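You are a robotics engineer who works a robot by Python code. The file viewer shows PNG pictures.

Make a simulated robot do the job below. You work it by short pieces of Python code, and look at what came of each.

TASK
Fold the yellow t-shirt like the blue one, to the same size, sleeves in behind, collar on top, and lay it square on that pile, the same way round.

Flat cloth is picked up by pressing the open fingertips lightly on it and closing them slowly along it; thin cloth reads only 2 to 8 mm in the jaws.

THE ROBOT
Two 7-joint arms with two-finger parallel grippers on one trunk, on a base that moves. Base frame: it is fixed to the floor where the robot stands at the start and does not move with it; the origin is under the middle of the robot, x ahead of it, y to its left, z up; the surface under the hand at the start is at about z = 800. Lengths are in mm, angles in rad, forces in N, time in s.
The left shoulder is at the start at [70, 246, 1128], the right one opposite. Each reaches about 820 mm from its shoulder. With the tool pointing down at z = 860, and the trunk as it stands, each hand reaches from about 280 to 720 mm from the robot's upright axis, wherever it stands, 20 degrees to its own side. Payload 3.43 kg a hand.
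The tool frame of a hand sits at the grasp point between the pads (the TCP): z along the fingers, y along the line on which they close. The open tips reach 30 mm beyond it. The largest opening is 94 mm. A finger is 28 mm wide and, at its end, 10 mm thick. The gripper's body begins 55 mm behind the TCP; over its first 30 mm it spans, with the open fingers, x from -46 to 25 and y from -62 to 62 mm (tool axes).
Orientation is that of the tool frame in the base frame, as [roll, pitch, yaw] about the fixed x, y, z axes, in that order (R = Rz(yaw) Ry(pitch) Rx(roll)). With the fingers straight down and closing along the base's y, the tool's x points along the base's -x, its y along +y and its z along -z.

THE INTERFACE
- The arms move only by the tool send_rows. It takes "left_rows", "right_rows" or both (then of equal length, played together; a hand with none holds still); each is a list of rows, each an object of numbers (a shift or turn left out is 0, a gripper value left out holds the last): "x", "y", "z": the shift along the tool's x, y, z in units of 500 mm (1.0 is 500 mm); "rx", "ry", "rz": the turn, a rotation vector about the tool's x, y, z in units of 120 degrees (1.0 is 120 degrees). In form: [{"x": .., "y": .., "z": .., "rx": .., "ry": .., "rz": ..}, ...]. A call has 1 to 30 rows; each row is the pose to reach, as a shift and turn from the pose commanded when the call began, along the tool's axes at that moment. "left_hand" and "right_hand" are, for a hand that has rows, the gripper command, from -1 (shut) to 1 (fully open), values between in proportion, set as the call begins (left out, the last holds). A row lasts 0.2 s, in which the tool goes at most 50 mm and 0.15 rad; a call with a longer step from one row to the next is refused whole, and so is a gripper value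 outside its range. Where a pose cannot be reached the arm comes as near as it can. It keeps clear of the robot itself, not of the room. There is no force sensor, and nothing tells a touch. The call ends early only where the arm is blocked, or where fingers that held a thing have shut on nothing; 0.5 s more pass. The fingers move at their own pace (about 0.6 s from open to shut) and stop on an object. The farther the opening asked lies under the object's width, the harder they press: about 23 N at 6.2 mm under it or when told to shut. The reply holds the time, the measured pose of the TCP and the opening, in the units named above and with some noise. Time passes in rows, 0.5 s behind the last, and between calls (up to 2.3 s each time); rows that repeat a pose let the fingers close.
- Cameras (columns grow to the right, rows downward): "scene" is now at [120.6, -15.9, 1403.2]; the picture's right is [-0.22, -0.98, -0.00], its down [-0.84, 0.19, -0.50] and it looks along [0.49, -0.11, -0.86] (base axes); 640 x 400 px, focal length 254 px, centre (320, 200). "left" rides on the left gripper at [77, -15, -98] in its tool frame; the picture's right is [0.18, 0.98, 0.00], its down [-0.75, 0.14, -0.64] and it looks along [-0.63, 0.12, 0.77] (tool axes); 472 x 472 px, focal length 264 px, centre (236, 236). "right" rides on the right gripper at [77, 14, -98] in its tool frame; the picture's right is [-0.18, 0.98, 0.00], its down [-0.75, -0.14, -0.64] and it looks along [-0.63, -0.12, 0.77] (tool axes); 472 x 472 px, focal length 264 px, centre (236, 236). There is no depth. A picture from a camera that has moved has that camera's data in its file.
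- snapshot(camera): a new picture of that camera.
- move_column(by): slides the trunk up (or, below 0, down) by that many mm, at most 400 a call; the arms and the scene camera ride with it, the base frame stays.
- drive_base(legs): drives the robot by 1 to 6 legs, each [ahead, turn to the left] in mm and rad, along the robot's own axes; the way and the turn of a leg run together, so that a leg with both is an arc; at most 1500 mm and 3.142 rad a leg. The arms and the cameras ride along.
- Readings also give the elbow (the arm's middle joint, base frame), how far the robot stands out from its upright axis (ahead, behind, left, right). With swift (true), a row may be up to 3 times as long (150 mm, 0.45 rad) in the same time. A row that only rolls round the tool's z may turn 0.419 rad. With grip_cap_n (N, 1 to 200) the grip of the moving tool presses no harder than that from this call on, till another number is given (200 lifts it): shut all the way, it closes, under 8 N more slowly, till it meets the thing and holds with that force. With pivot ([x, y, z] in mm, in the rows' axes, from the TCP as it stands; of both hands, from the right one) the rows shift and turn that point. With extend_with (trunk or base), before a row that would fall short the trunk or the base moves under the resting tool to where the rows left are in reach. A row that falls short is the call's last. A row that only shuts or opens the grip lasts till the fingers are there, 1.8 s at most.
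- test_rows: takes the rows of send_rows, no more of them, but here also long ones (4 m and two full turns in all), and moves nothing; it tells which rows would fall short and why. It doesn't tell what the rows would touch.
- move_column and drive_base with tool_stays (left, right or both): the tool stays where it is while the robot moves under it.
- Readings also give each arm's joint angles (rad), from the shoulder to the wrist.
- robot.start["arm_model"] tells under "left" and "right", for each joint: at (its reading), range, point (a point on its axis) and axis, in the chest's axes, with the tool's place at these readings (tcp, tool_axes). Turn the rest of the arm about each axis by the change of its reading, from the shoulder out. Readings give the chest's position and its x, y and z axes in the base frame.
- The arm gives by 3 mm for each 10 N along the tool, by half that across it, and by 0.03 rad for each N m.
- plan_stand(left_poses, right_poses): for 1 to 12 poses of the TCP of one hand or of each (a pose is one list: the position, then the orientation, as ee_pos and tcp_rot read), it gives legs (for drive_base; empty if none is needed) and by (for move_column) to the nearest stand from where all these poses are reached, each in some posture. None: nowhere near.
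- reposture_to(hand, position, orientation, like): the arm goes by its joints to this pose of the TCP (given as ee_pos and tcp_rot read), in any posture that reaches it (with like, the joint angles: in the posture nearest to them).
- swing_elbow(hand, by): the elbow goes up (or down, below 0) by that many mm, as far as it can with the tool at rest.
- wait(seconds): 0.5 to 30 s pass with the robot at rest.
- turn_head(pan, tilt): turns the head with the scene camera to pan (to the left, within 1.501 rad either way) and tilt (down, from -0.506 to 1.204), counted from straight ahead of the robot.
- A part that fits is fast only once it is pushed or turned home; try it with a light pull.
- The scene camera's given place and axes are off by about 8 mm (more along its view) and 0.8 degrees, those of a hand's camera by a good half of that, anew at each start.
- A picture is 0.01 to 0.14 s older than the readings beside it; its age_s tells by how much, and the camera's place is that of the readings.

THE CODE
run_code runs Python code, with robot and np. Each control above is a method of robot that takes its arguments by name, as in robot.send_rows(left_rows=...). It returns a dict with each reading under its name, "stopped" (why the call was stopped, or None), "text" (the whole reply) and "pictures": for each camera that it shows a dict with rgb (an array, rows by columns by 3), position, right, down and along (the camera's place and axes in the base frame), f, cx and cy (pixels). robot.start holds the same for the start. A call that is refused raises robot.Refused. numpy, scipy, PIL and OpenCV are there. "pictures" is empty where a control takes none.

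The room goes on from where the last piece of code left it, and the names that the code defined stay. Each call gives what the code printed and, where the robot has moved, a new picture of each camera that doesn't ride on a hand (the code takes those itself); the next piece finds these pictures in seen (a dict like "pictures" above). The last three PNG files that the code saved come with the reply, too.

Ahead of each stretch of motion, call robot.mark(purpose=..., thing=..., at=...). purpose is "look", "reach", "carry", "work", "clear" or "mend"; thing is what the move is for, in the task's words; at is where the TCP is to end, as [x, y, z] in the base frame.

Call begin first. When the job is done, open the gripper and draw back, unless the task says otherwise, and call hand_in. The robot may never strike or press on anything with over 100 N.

Request:
begin()

```text
The code runs in /workdir/runs/start0.
time_s: 0.0
left_ee_pos: [484.0, 168.9, 1042.7]
left_tcp_rot: [3.141, 0.0, 3.14]
left_finger_gap: 93.9
left_joint angles: [2.728, 0.216, 0.372, 1.808, -0.052, -1.225, 0.813]
left_elbow: [210.0, 298.0, 1378.0]
right_ee_pos: [376.1, -198.2, 1070.3]
right_tcp_rot: [-3.14, 0.005, 3.142]
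right_finger_gap: 93.9
right_joint angles: [2.621, 0.955, 0.89, 2.208, -0.452, -1.761, 1.564]
right_elbow: [179.0, -469.0, 1280.0]
trunk travel left (down, up): [-708.0, 132.0]
robot x, y, heading: [-0.8, 0.6, -0.007]
stands out: [540.0, 270.0, 360.0, 540.0]
chest position: [0.2, -0.2, 1127.9]
chest axes: [[1.0, 0.0, -0.0002], [0.0, 1.0, 0.0001], [0.0002, -0.0001, 1.0]]
head pan, tilt: [-0.218, 1.044]
at 0 s; pictures: scene
```

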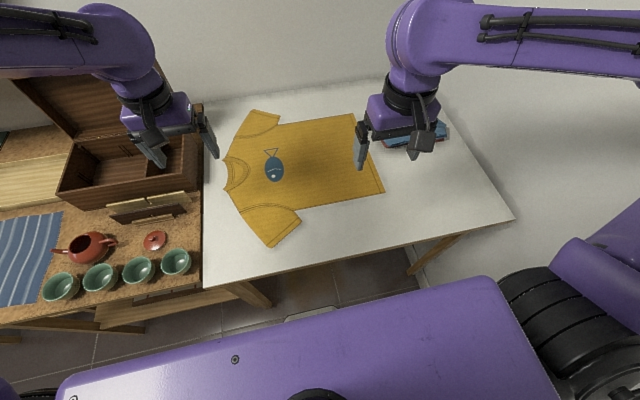

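```python
from PIL import Image
import json
print(robot.start.keys())
print(robot.start['arm_model'])
def save(p,name,s=2):
    im=Image.fromarray(p['rgb']); im=im.resize((im.width*s,im.height*s),Image.LANCZOS); im.save(name)
P={}
for c in ['scene','left','right']:
    r=robot.snapshot(camera=c)
    P[c]=r['pictures'][c]
    print(c,{k:v for k,v in P[c].items() if k!='rgb'})
    save(P[c],c+'.png')
```

```text
dict_keys(['stopped', 'text', 'time_s', 'left_ee_pos', 'left_tcp_rot', 'left_finger_gap', 'left_joint angles', 'left_elbow', 'right_ee_pos', 'right_tcp_rot', 'right_finger_gap', 'right_joint angles', 'right_elbow', 'trunk travel left (down, up)', 'robot x, y, heading', 'stands out', 'chest position', 'chest axes', 'head pan, tilt', 'pictures', 'arm_model'])
{'left': {'at': [2.7283, 0.21572, 0.37263, 1.80851, -0.05323, -1.22452, 0.81332], 'range': [[-1.15192, 2.96706], [-0.40143, 2.56563], [-2.56563, 2.56563], [0.03491, 2.51327], [-2.86234, 2.86234], [-2.86234, 2.86234], [-3.00197, 3.00197]], 'point': [[69.8, 177.2, 0.1], [69.8, 246.4, 0.0], [103.9, 265.0, 77.8], [209.6, 297.9, 250.1], [309.2, 259.2, 219.8], [483.6, 169.1, 105.0], [483.6, 169.1, 50.0]], 'axis': [[0.0, -1.0, 0.0001], [-0.9159, 0.0001, 0.4015], [-0.3922, -0.2141, -0.8946], [0.2533, 0.9098, -0.3288], [-0.7671, 0.396, 0.5047], [-0.6299, -0.5944, 0.5], [0.0, -0.0003, 1.0]], 'slides': [False, False, False, False, False, False, False], 'tcp': [483.7, 169.2, -85.0], 'tool_axes': [[-1.0, 0.0012, 0.0], [0.0012, 1.0, 0.0003], [0.0, 0.0003, -1.0]]}, 'right': {'at': [2.62166, 0.95435, 0.89029, 2.20854, -0.45187, -1.76156, 1.56451], 'range': [[-1.15192, 2.96706], [-0.40143, 2.56563], [-2.56563, 2.56563], [0.03491, 2.51327], [-2.86234, 2.86234], [-2.86234, 2.86234], [-3.00197, 3.00197]], 'point': [[69.8, -176.9,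 0.1], [69.8, -246.1, 0.1], [94.7, -317.0, 43.7], [178.5, -469.0, 152.5], [256.3, -389.9, 157.1], [374.8, -197.3, 132.6], [375.0, -197.5, 77.6]], 'axis': [[0.0, -1.0, 0.0001], [0.8679, -0.0001, -0.4967], [0.2871, -0.8159, 0.5018], [-0.4196, 0.3638, 0.8316], [0.5209, 0.8468, -0.1076], [0.8685, -0.0066, -0.4956], [0.0052, -0.0028, -1.0]], 'slides': [False, False, False, False, False, False, False], 'tcp': [375.8, -197.8, -57.4], 'tool_axes': [[-1.0, -0.0003, -0.0052], [-0.0003, 1.0, -0.0028], [0.0052, -0.0028, -1.0]]}}
scene {'position': array([ 120.6,  -15.9, 1403.2]), 'right': array([-2.171e-01, -9.762e-01, -1.000e-04]), 'down': array([-0.8441,  0.1878, -0.5022]), 'along': array([ 0.4903, -0.1089, -0.8647]), 'f': 253.8, 'cx': 320.0, 'cy': 200.0, 'age_s': 0.078}
left {'position': array([ 406.6,  155.3, 1141.6]), 'right': array([-0.1835,  0.983 , -0.0014]), 'down': array([0.754 , 0.1417, 0.6414]), 'along': array([ 0.6307,  0.1167, -0.7671]), 'f': 264.2, 'cx': 236.0, 'cy': 236.0, 'age_s': 0.096}
right {'position': array([ 298.9, -184.1, 1170.2]), 'right': array([ 0.183 ,  0.9832, -0.0036]), 'down': array([ 0.7506, -0.1374,  0.6463]), 'along': array([ 0.6349, -0.1209, -0.7631]), 'f': 264.2, 'cx': 236.0, 'cy': 236.0, 'age_s': 0.076}
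at 0 s; pictures: scene.png, left.png, right.png
```

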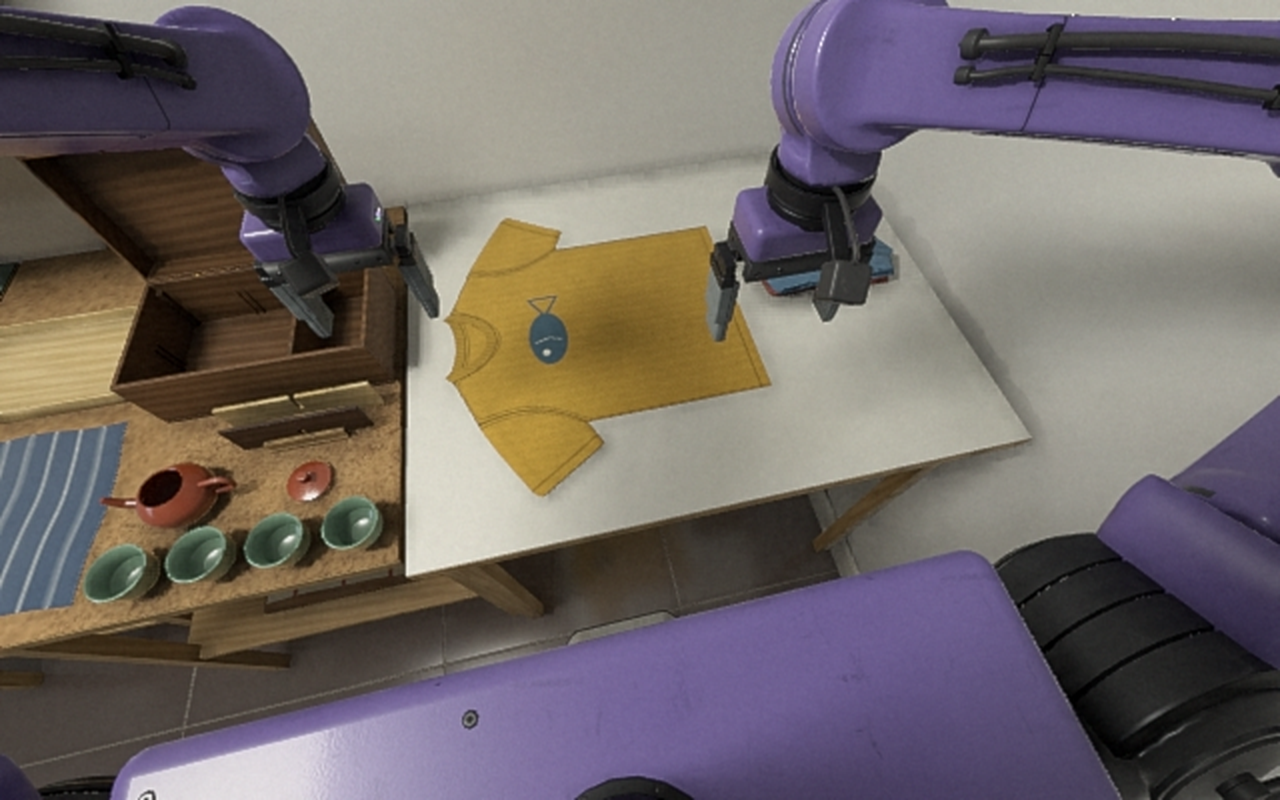

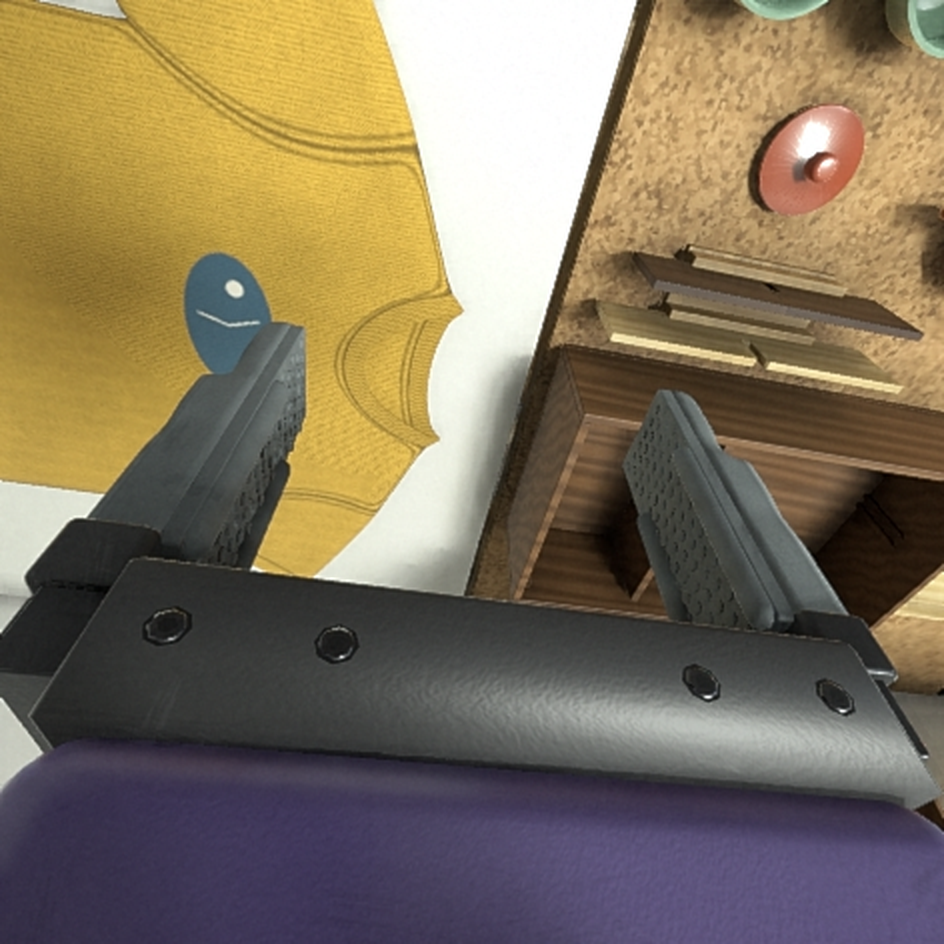

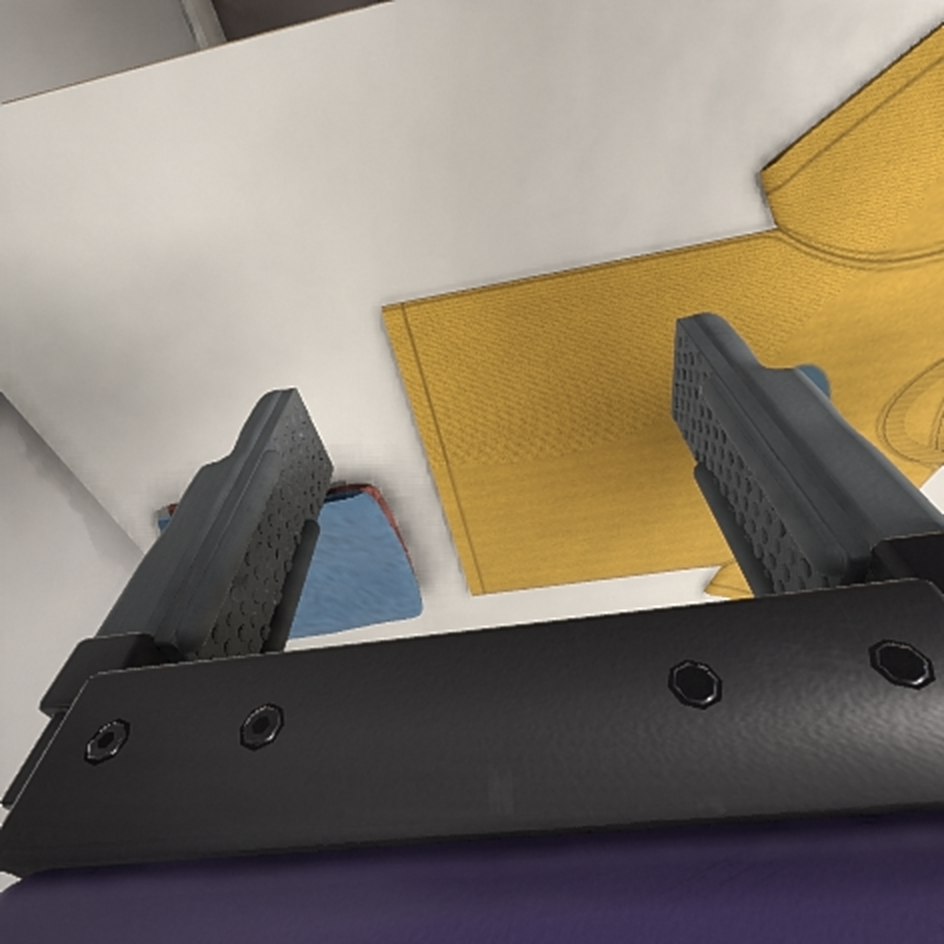

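```python
import cv2
from PIL import ImageDraw
def ray(p,u,v):
    d=np.array(p['along'])+np.array(p['right'])*(u-p['cx'])/p['f']+np.array(p['down'])*(v-p['cy'])/p['f']
    return d/np.linalg.norm(d)
def bp(p,u,v,z=800):
    d=ray(p,u,v); o=np.array(p['position']); return o+d*(z-o[2])/d[2]
def proj(p,X):
    X=np.asarray(X,float)-np.array(p['position'])
    a=X@np.array(p['along'])
    return np.stack([p['cx']+p['f']*(X@np.array(p['right']))/a,p['cy']+p['f']*(X@np.array(p['down']))/a],-1)
def top(p,name,z=800,xr=(200,950),yr=(-800,300),s=1.2,grid=50):
    xs=np.arange(xr[1],xr[0],-1/s); ys=np.arange(yr[1],yr[0],-1/s)
    Y,X=np.meshgrid(ys,xs)
    W=np.stack([X,Y,np.full_like(X,z)],-1)
    uv=proj(p,W).astype(np.float32)
    a=(W-np.array(p['position']))@np.array(p['along'])
    uv[a<=0]=-10
    im=cv2.remap(p['rgb'],uv[...,0],uv[...,1],cv2.INTER_CUBIC)
    im=Image.fromarray(im); d=ImageDraw.Draw(im,'RGBA')
    if grid:
        for x in range(int(np.ceil(xr[0]/grid)*grid),xr[1],grid):
            r=(xr[1]-x)*s; d.line([(0,r),(im.width,r)],fill=(255,0,0,50)); d.text((2,r),str(x),fill=(255,0,0,255))
        for y in range(int(np.ceil(yr[0]/grid)*grid),yr[1],grid):
            c=(yr[1]-y)*s; d.line([(c,0),(c,im.height)],fill=(255,0,0,50)); d.text((c,2),str(y),fill=(255,0,0,255))
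    if name: im.save(name)
    return im
for c in P: top(P[c],'top_'+c+'.png')
```

```text
at 0 s; pictures: top_scene.png, top_left.png, top_right.png
```

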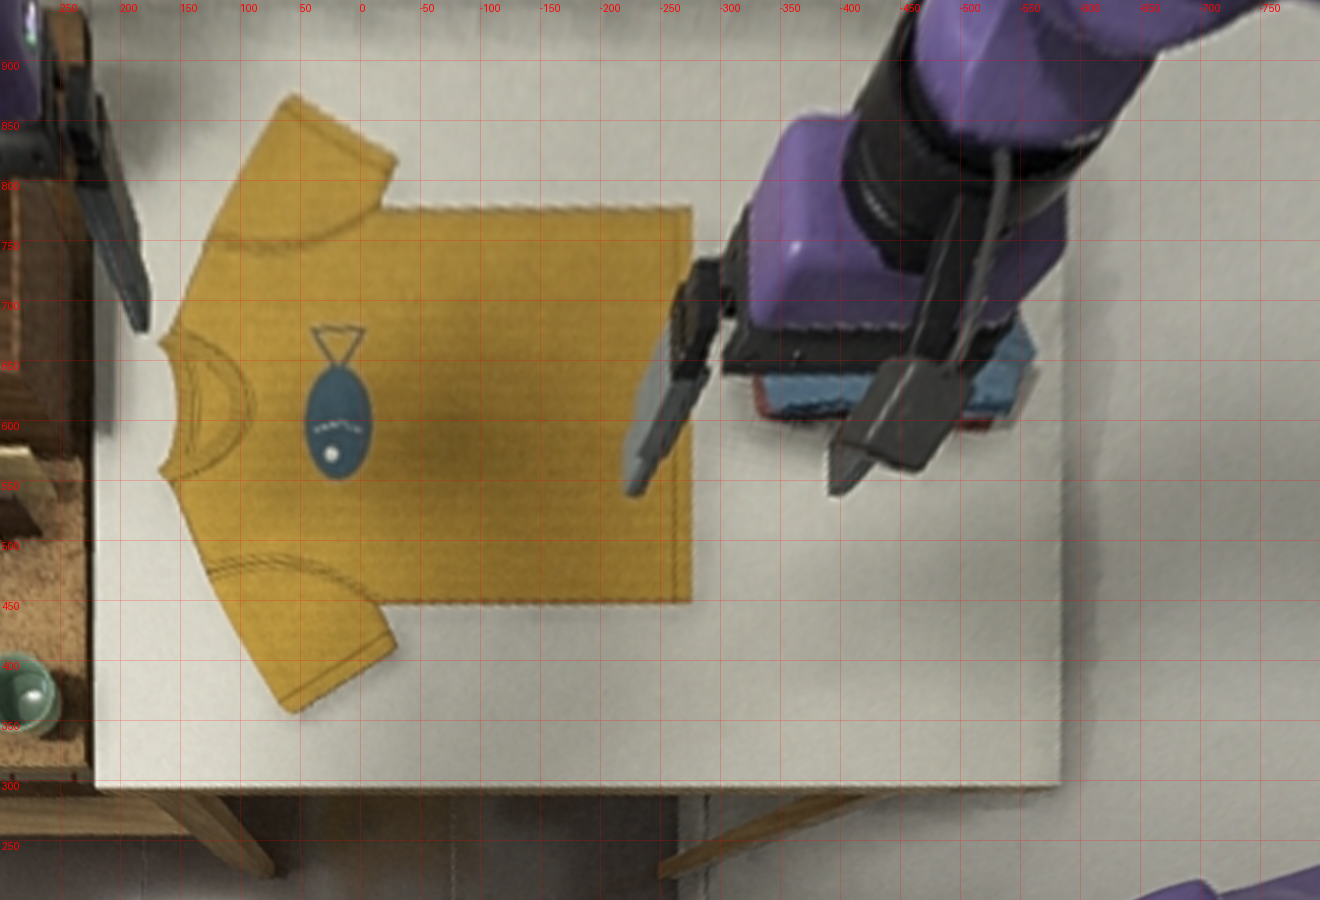

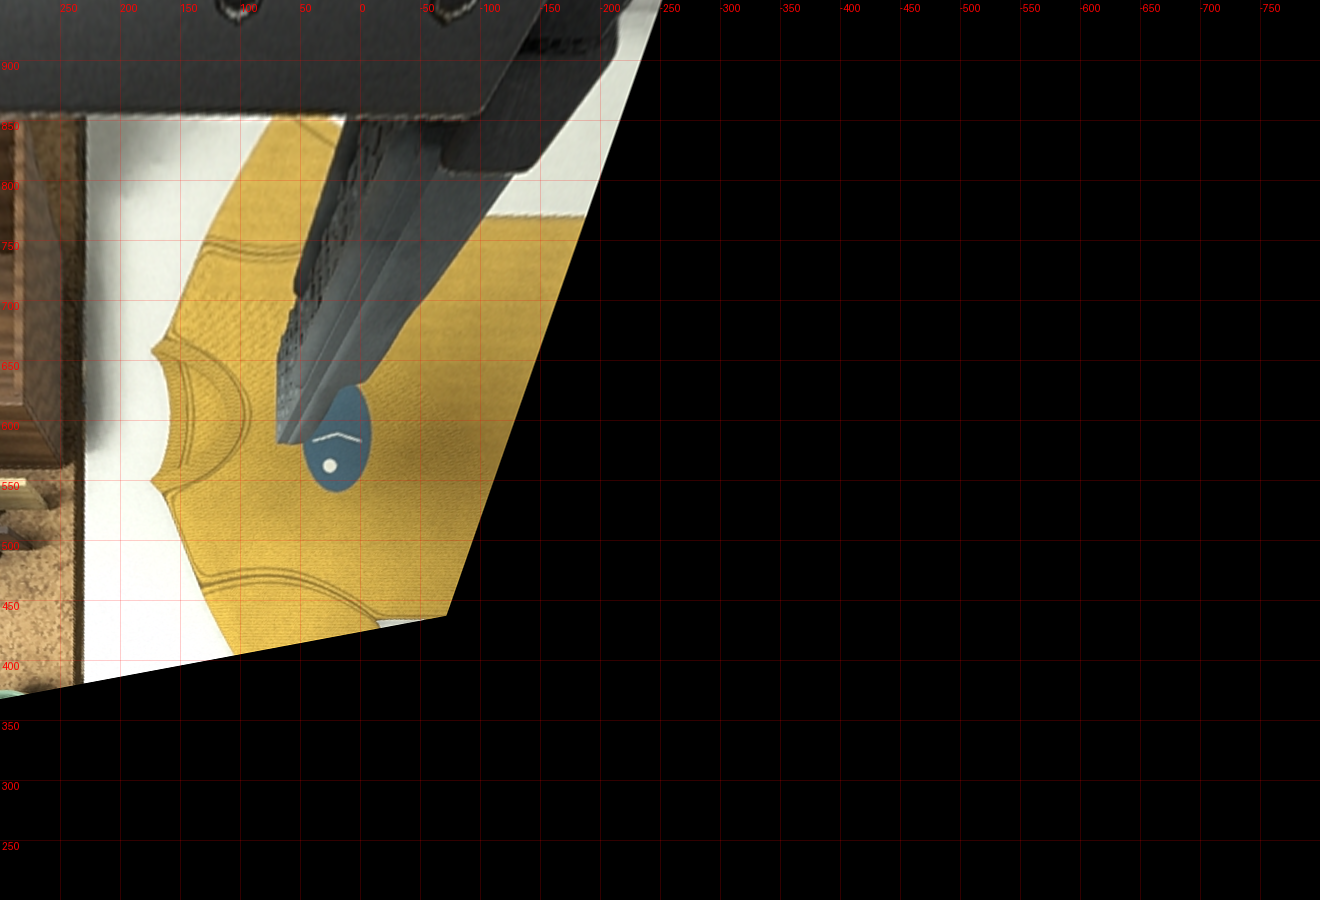

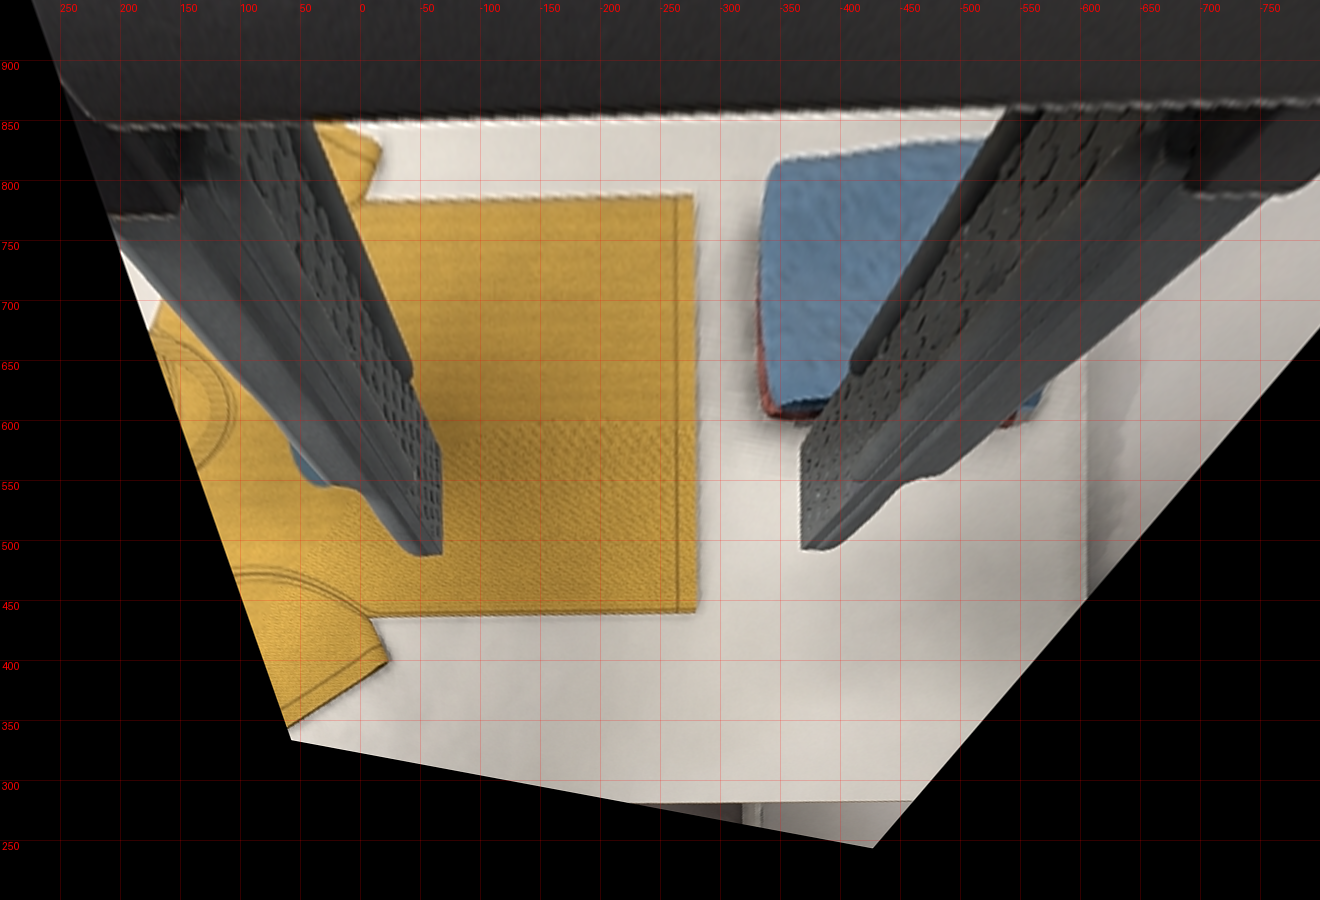

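```python
def crop(p,name,box,s=6,grid=10):
    im=Image.fromarray(p['rgb']).crop(box); im=im.resize((im.width*s,im.height*s),Image.BICUBIC)
    d=ImageDraw.Draw(im,'RGBA')
    if grid:
        for u in range((box[0]//grid+1)*grid,box[2],grid):
            c=(u-box[0])*s; d.line([(c,0),(c,6)],fill=(255,0,0,255)); 
            if u%(2*grid)==0: d.text((c+1,6),str(u),fill=(255,0,0,255))
        for v in range((box[1]//grid+1)*grid,box[3],grid):
            c=(v-box[1])*s; d.line([(0,c),(6,c)],fill=(255,0,0,255)); 
            if v%(2*grid)==0: d.text((7,c-4),str(v),fill=(255,0,0,255))
    im.save(name)
crop(P['scene'],'a.png',(200,70,460,260),5)
crop(P['left'],'b.png',(80,60,280,300),5)
crop(P['right'],'c.png',(60,140,260,330),6)
for nm,(u,v,z) in {'chest edge L':(75,374,1200),'chest edge R':(487,277,1200),'base front':(310,311,250),'base front0':(310,311,0),'wall floor':(415,262,0),'leg foot':(408,274,0),'legL':(268,306,0),'table far L':(205,104,800),'table far R':(380,79,800),'table near R':(515,219,800)}.items(): print(nm,bp(P['scene'],u,v,z).round())
```

```text
chest edge L [ 141.  146. 1200.]
chest edge R [ 139. -155. 1200.]
base front [259.  -3. 250.]
base front0 [288.  -1.   0.]
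wall floor [ 409. -625.    0.]
leg foot [ 355. -561.    0.]
legL [359. 206.   0.]
table far L [932. 219. 800.]
table far R [ 932. -430.  800.]
table near R [ 295. -581.  800.]
at 0 s; pictures: a.png, b.png, c.png
```

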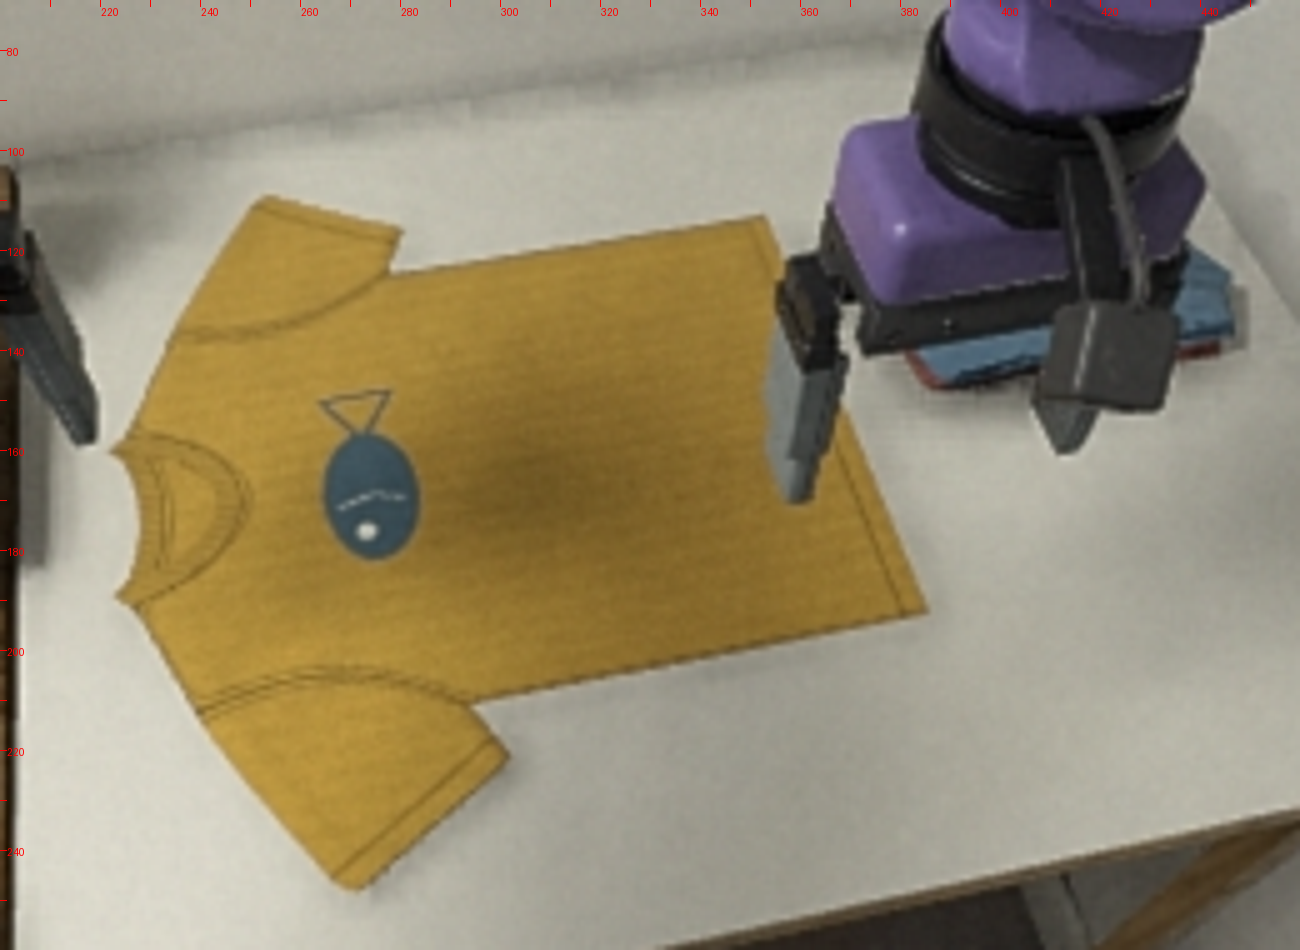

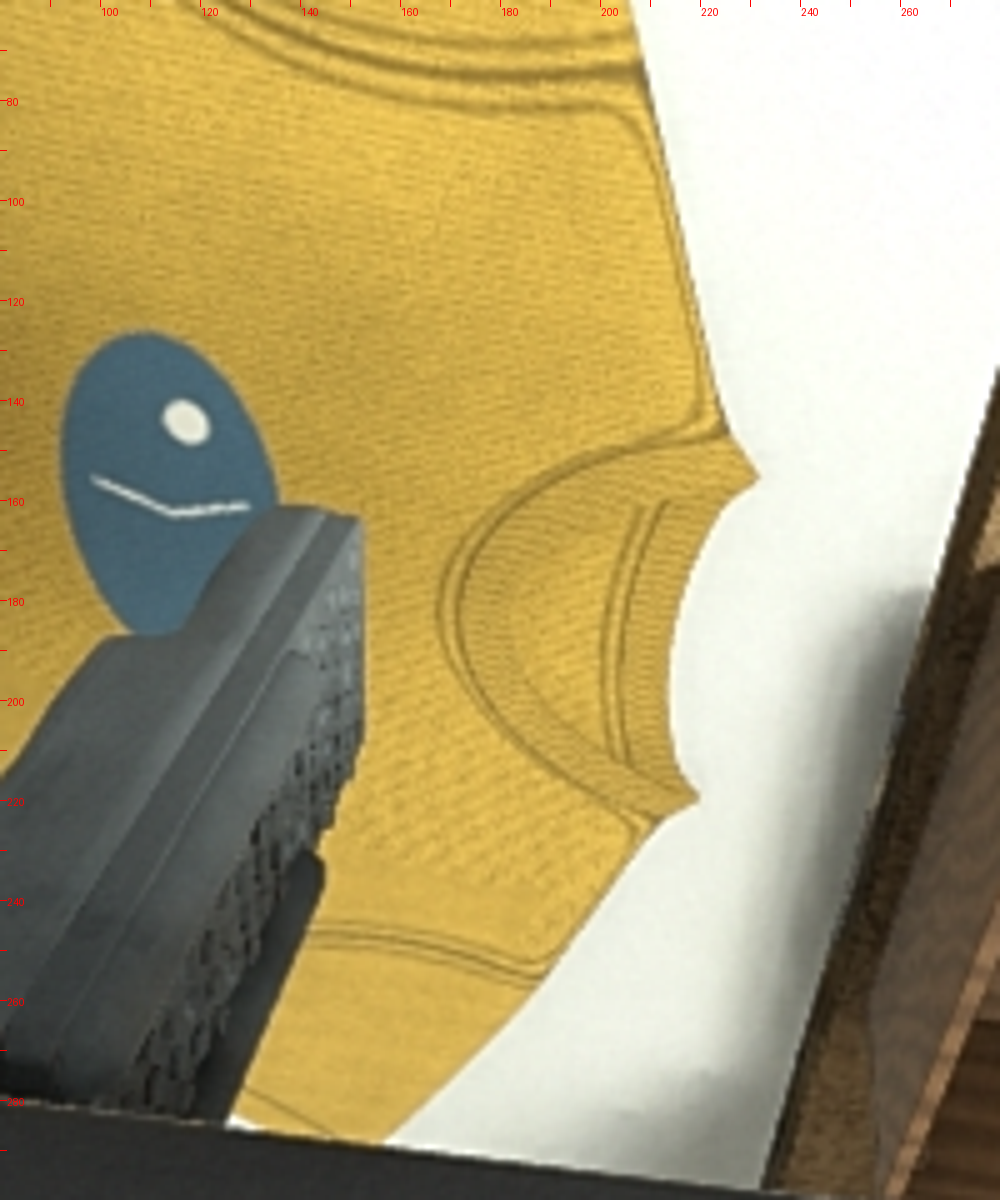

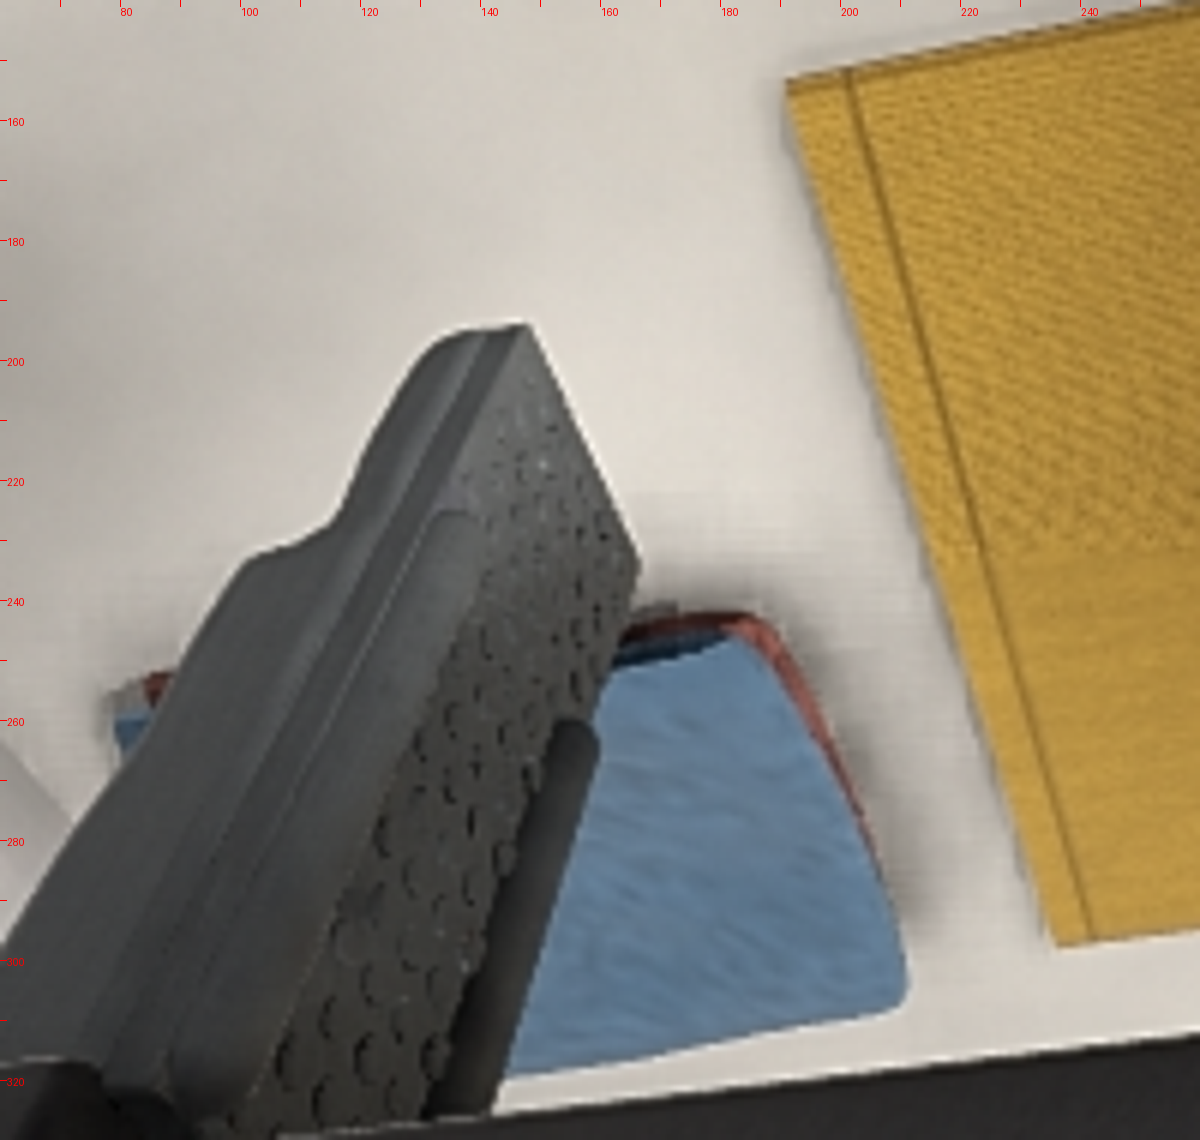

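```python
from scipy.spatial.transform import Rotation as Rot, Slerp
from scipy.optimize import least_squares
D0=np.diag([-1.,1,-1])
def Rz(a): return Rot.from_euler('z',a,degrees=True).as_matrix()
def Rd(yaw=0,tilt=0,az=0):
    "fingers down, turned by yaw; then the fingertips lean by tilt (deg) toward azimuth az"
    ax=np.array([np.sin(np.radians(az)),-np.cos(np.radians(az)),0])
    return Rot.from_rotvec(ax*np.radians(tilt)).as_matrix()@Rz(yaw)@D0
def rpy2R(r): return Rot.from_euler('xyz',r).as_matrix()
def R2rpy(R): return Rot.from_matrix(R).as_euler('xyz')
S=robot.start
last=dict(S)
cmd={h:(np.array(S[h+'_ee_pos'],float),rpy2R(S[h+'_tcp_rot'])) for h in ['left','right']}
def torow(c,p,R):
    d=c[1].T@(np.asarray(p)-c[0])/500; rv=Rot.from_matrix(c[1].T@R).as_rotvec()/np.radians(120)
    return dict(x=float(d[0]),y=float(d[1]),z=float(d[2]),rx=float(rv[0]),ry=float(rv[1]),rz=float(rv[2]))
def seg(a,b,n):
    sl=Slerp([0,1],Rot.from_matrix([a[1],b[1]]))
    return [(np.asarray(a[0])+(np.asarray(b[0])-np.asarray(a[0]))*t,sl(t).as_matrix()) for t in np.arange(1,n+1)/n]
def nsteps(a,b,v=45,w=0.14):
    return max(1,int(np.ceil(max(np.linalg.norm(np.asarray(b[0])-a[0])/v,Rot.from_matrix(a[1].T@b[1]).magnitude()/w))))
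def path(L=None,R=None,v=45,w=0.14):
    "waypoint lists (p,R) of equal length -> dense synchronised poses"
    W={h:x for h,x in (('left',L),('right',R)) if x}
    out={h:[] for h in W}; cur={h:cmd[h] for h in W}
    n=len(next(iter(W.values())))
    for i in range(n):
        vi=v[i] if hasattr(v,'__len__') else v
        k=max(nsteps(cur[h],W[h][i],vi,w) for h in W)
        for h in W:
            out[h]+=seg(cur[h],W[h][i],k); cur[h]=(np.asarray(W[h][i][0],float),W[h][i][1])
    return out
def g(mm): return float(np.clip(mm/47-1,-1,1))
def show(r):
    print('t',r['time_s'],'stopped',r['stopped'])
    for h in ['left','right']:
        print(' ',h,r[h+'_ee_pos'],r[h+'_tcp_rot'],'gap',r[h+'_finger_gap'],'elbow',r[h+'_elbow'],'q',r[h+'_joint angles'])
    print('  base',r['robot x, y, heading'],'chest',r['chest position'],'out',r['stands out'])
def play(D,lg=None,rg=None,quiet=False,**kw):
    global last
    n=len(next(iter(D.values())))
    for s in range(0,n,30):
        a=dict(kw)
        for h in D: a[h+'_rows']=[torow(cmd[h],*x) for x in D[h][s:s+30]]
        if lg is not None: a['left_hand']=g(lg)
        if rg is not None: a['right_hand']=g(rg)
        r=robot.send_rows(**a); last=r
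        for h in D: cmd[h]=(np.array(D[h][s:s+30][-1][0],float),D[h][s:s+30][-1][1])
        if r['stopped']:
            print('STOPPED',r['text'])
            for h in D: cmd[h]=(np.array(r[h+'_ee_pos'],float),rpy2R(r[h+'_tcp_rot']))
            break
    if not quiet: show(r)
    return r
def test(L=None,R=None):
    a={}
    if L: a['left_rows']=[torow(cmd['left'],*x) for x in L]
    if R: a['right_rows']=[torow(cmd['right'],*x) for x in R]
    r=robot.test_rows(**a); print(r['text']); return r
def snap(c,name=None,s=2):
    p=robot.snapshot(camera=c)['pictures'][c]
    if name: save(p,name,s)
    return p
# virtual hand camera
def handcam(h,p,R):
    p0=P[h]; R0=rpy2R(S[h+'_tcp_rot']); t0=np.array(S[h+'_ee_pos'])
    q=dict(p0); q['position']=np.asarray(p)+R@R0.T@(p0['position']-t0)
    for k in ['right','down','along']: q[k]=R@R0.T@p0[k]
    return q
pile=np.array([[585,-330,830],[585,-545,830],[790,-545,830],[790,-330,830]])
for p,R in [((470,-250,1020),Rd(-35,20,-35)),((480,-260,1000),Rd(-35,30,-35)),((500,-260,1030),Rd(-35,20,-35))]:
    print(proj(handcam('right',p,R),pile).round().tolist())
test(R=[((480,-260,1020),Rd(-35,25,-35)),((510,-255,900),Rd(-90))])
test(R=[((510,-255,900),Rd(90))])
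test(L=[((510,125,900),Rd(90))])
test(L=[((510,125,900),Rd(-90))])
```

```text
[[247.0, 159.0], [158.0, 227.0], [239.0, 258.0], [325.0, 217.0]]
[[243.0, 130.0], [149.0, 202.0], [235.0, 228.0], [326.0, 187.0]]
[[235.0, 136.0], [146.0, 214.0], [232.0, 249.0], [320.0, 203.0]]
every row is in reach
every row is in reach
every row is in reach
every row is in reach
at 0 s; pictures: scene
```

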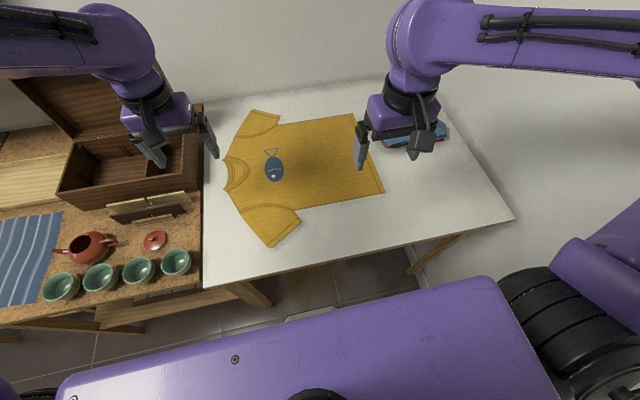

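```python
pose=((490,-270,1020),Rd(-38,27,-38))
print(proj(handcam('right',*pose),pile).round().tolist())
robot.mark(purpose='look',thing='blue t-shirt on the pile',at=list(pose[0]))
r=play(path(R=[pose],v=30,w=0.12))
R1=snap('right','r1.png'); S1=snap('scene')
top(R1,'r1top.png',z=830,xr=(500,900),yr=(-650,-230),s=2.5)
```

```text
[[249.0, 116.0], [159.0, 198.0], [245.0, 227.0], [337.0, 179.0]]
t 1.9 stopped None
  left [484.5, 168.8, 1042.4] [3.141, 0.0, 3.14] gap 93.9 elbow [210.0, 297.0, 1378.0] q [2.728, 0.215, 0.374, 1.808, -0.052, -1.225, 0.813]
  right [490.4, -269.7, 1019.8] [-3.142, 0.473, 2.478] gap 93.9 elbow [202.0, -451.0, 1287.0] q [2.56, 0.846, 0.661, 2.122, -1.136, -1.508, 2.162]
  base [-0.8, 0.6, -0.007] chest [0.5, 0.0, 1127.9] out [540.0, 270.0, 360.0, 530.0]
at 2 s; pictures: scene, r1.png, r1top.png
```

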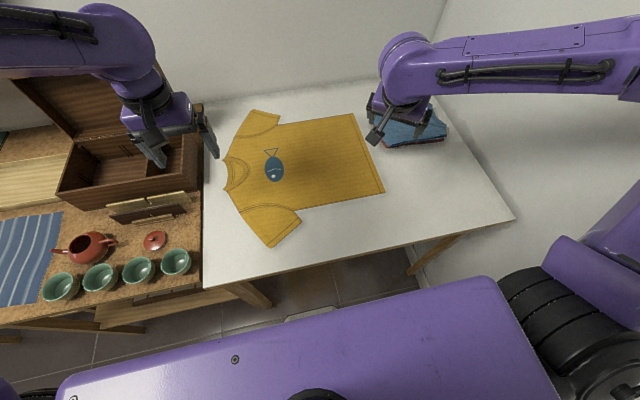

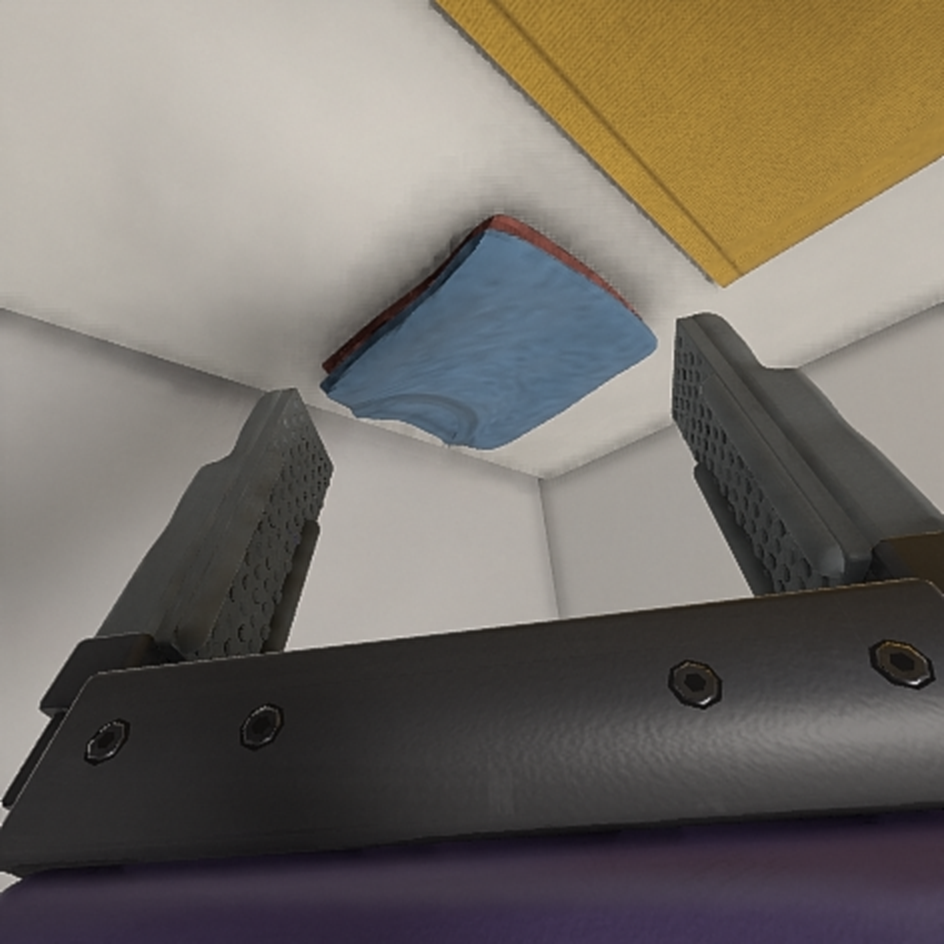

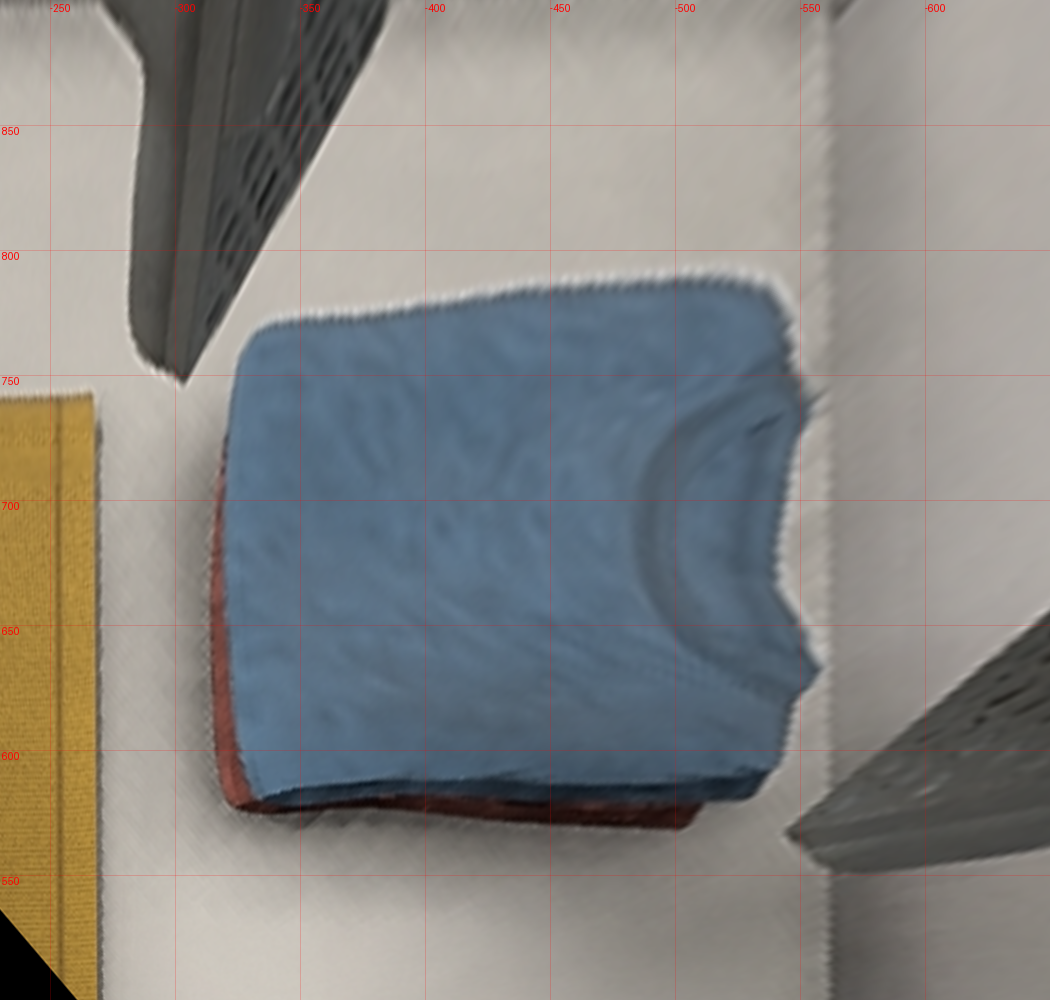

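```python
crop(R1,'a.png',(145,90,385,250),5)
crop(S1,'b.png',(340,85,470,205),9)
crop(P['scene'],'c.png',(0,50,240,250),5)
```

```text
at 2 s; pictures: a.png, b.png, c.png
```

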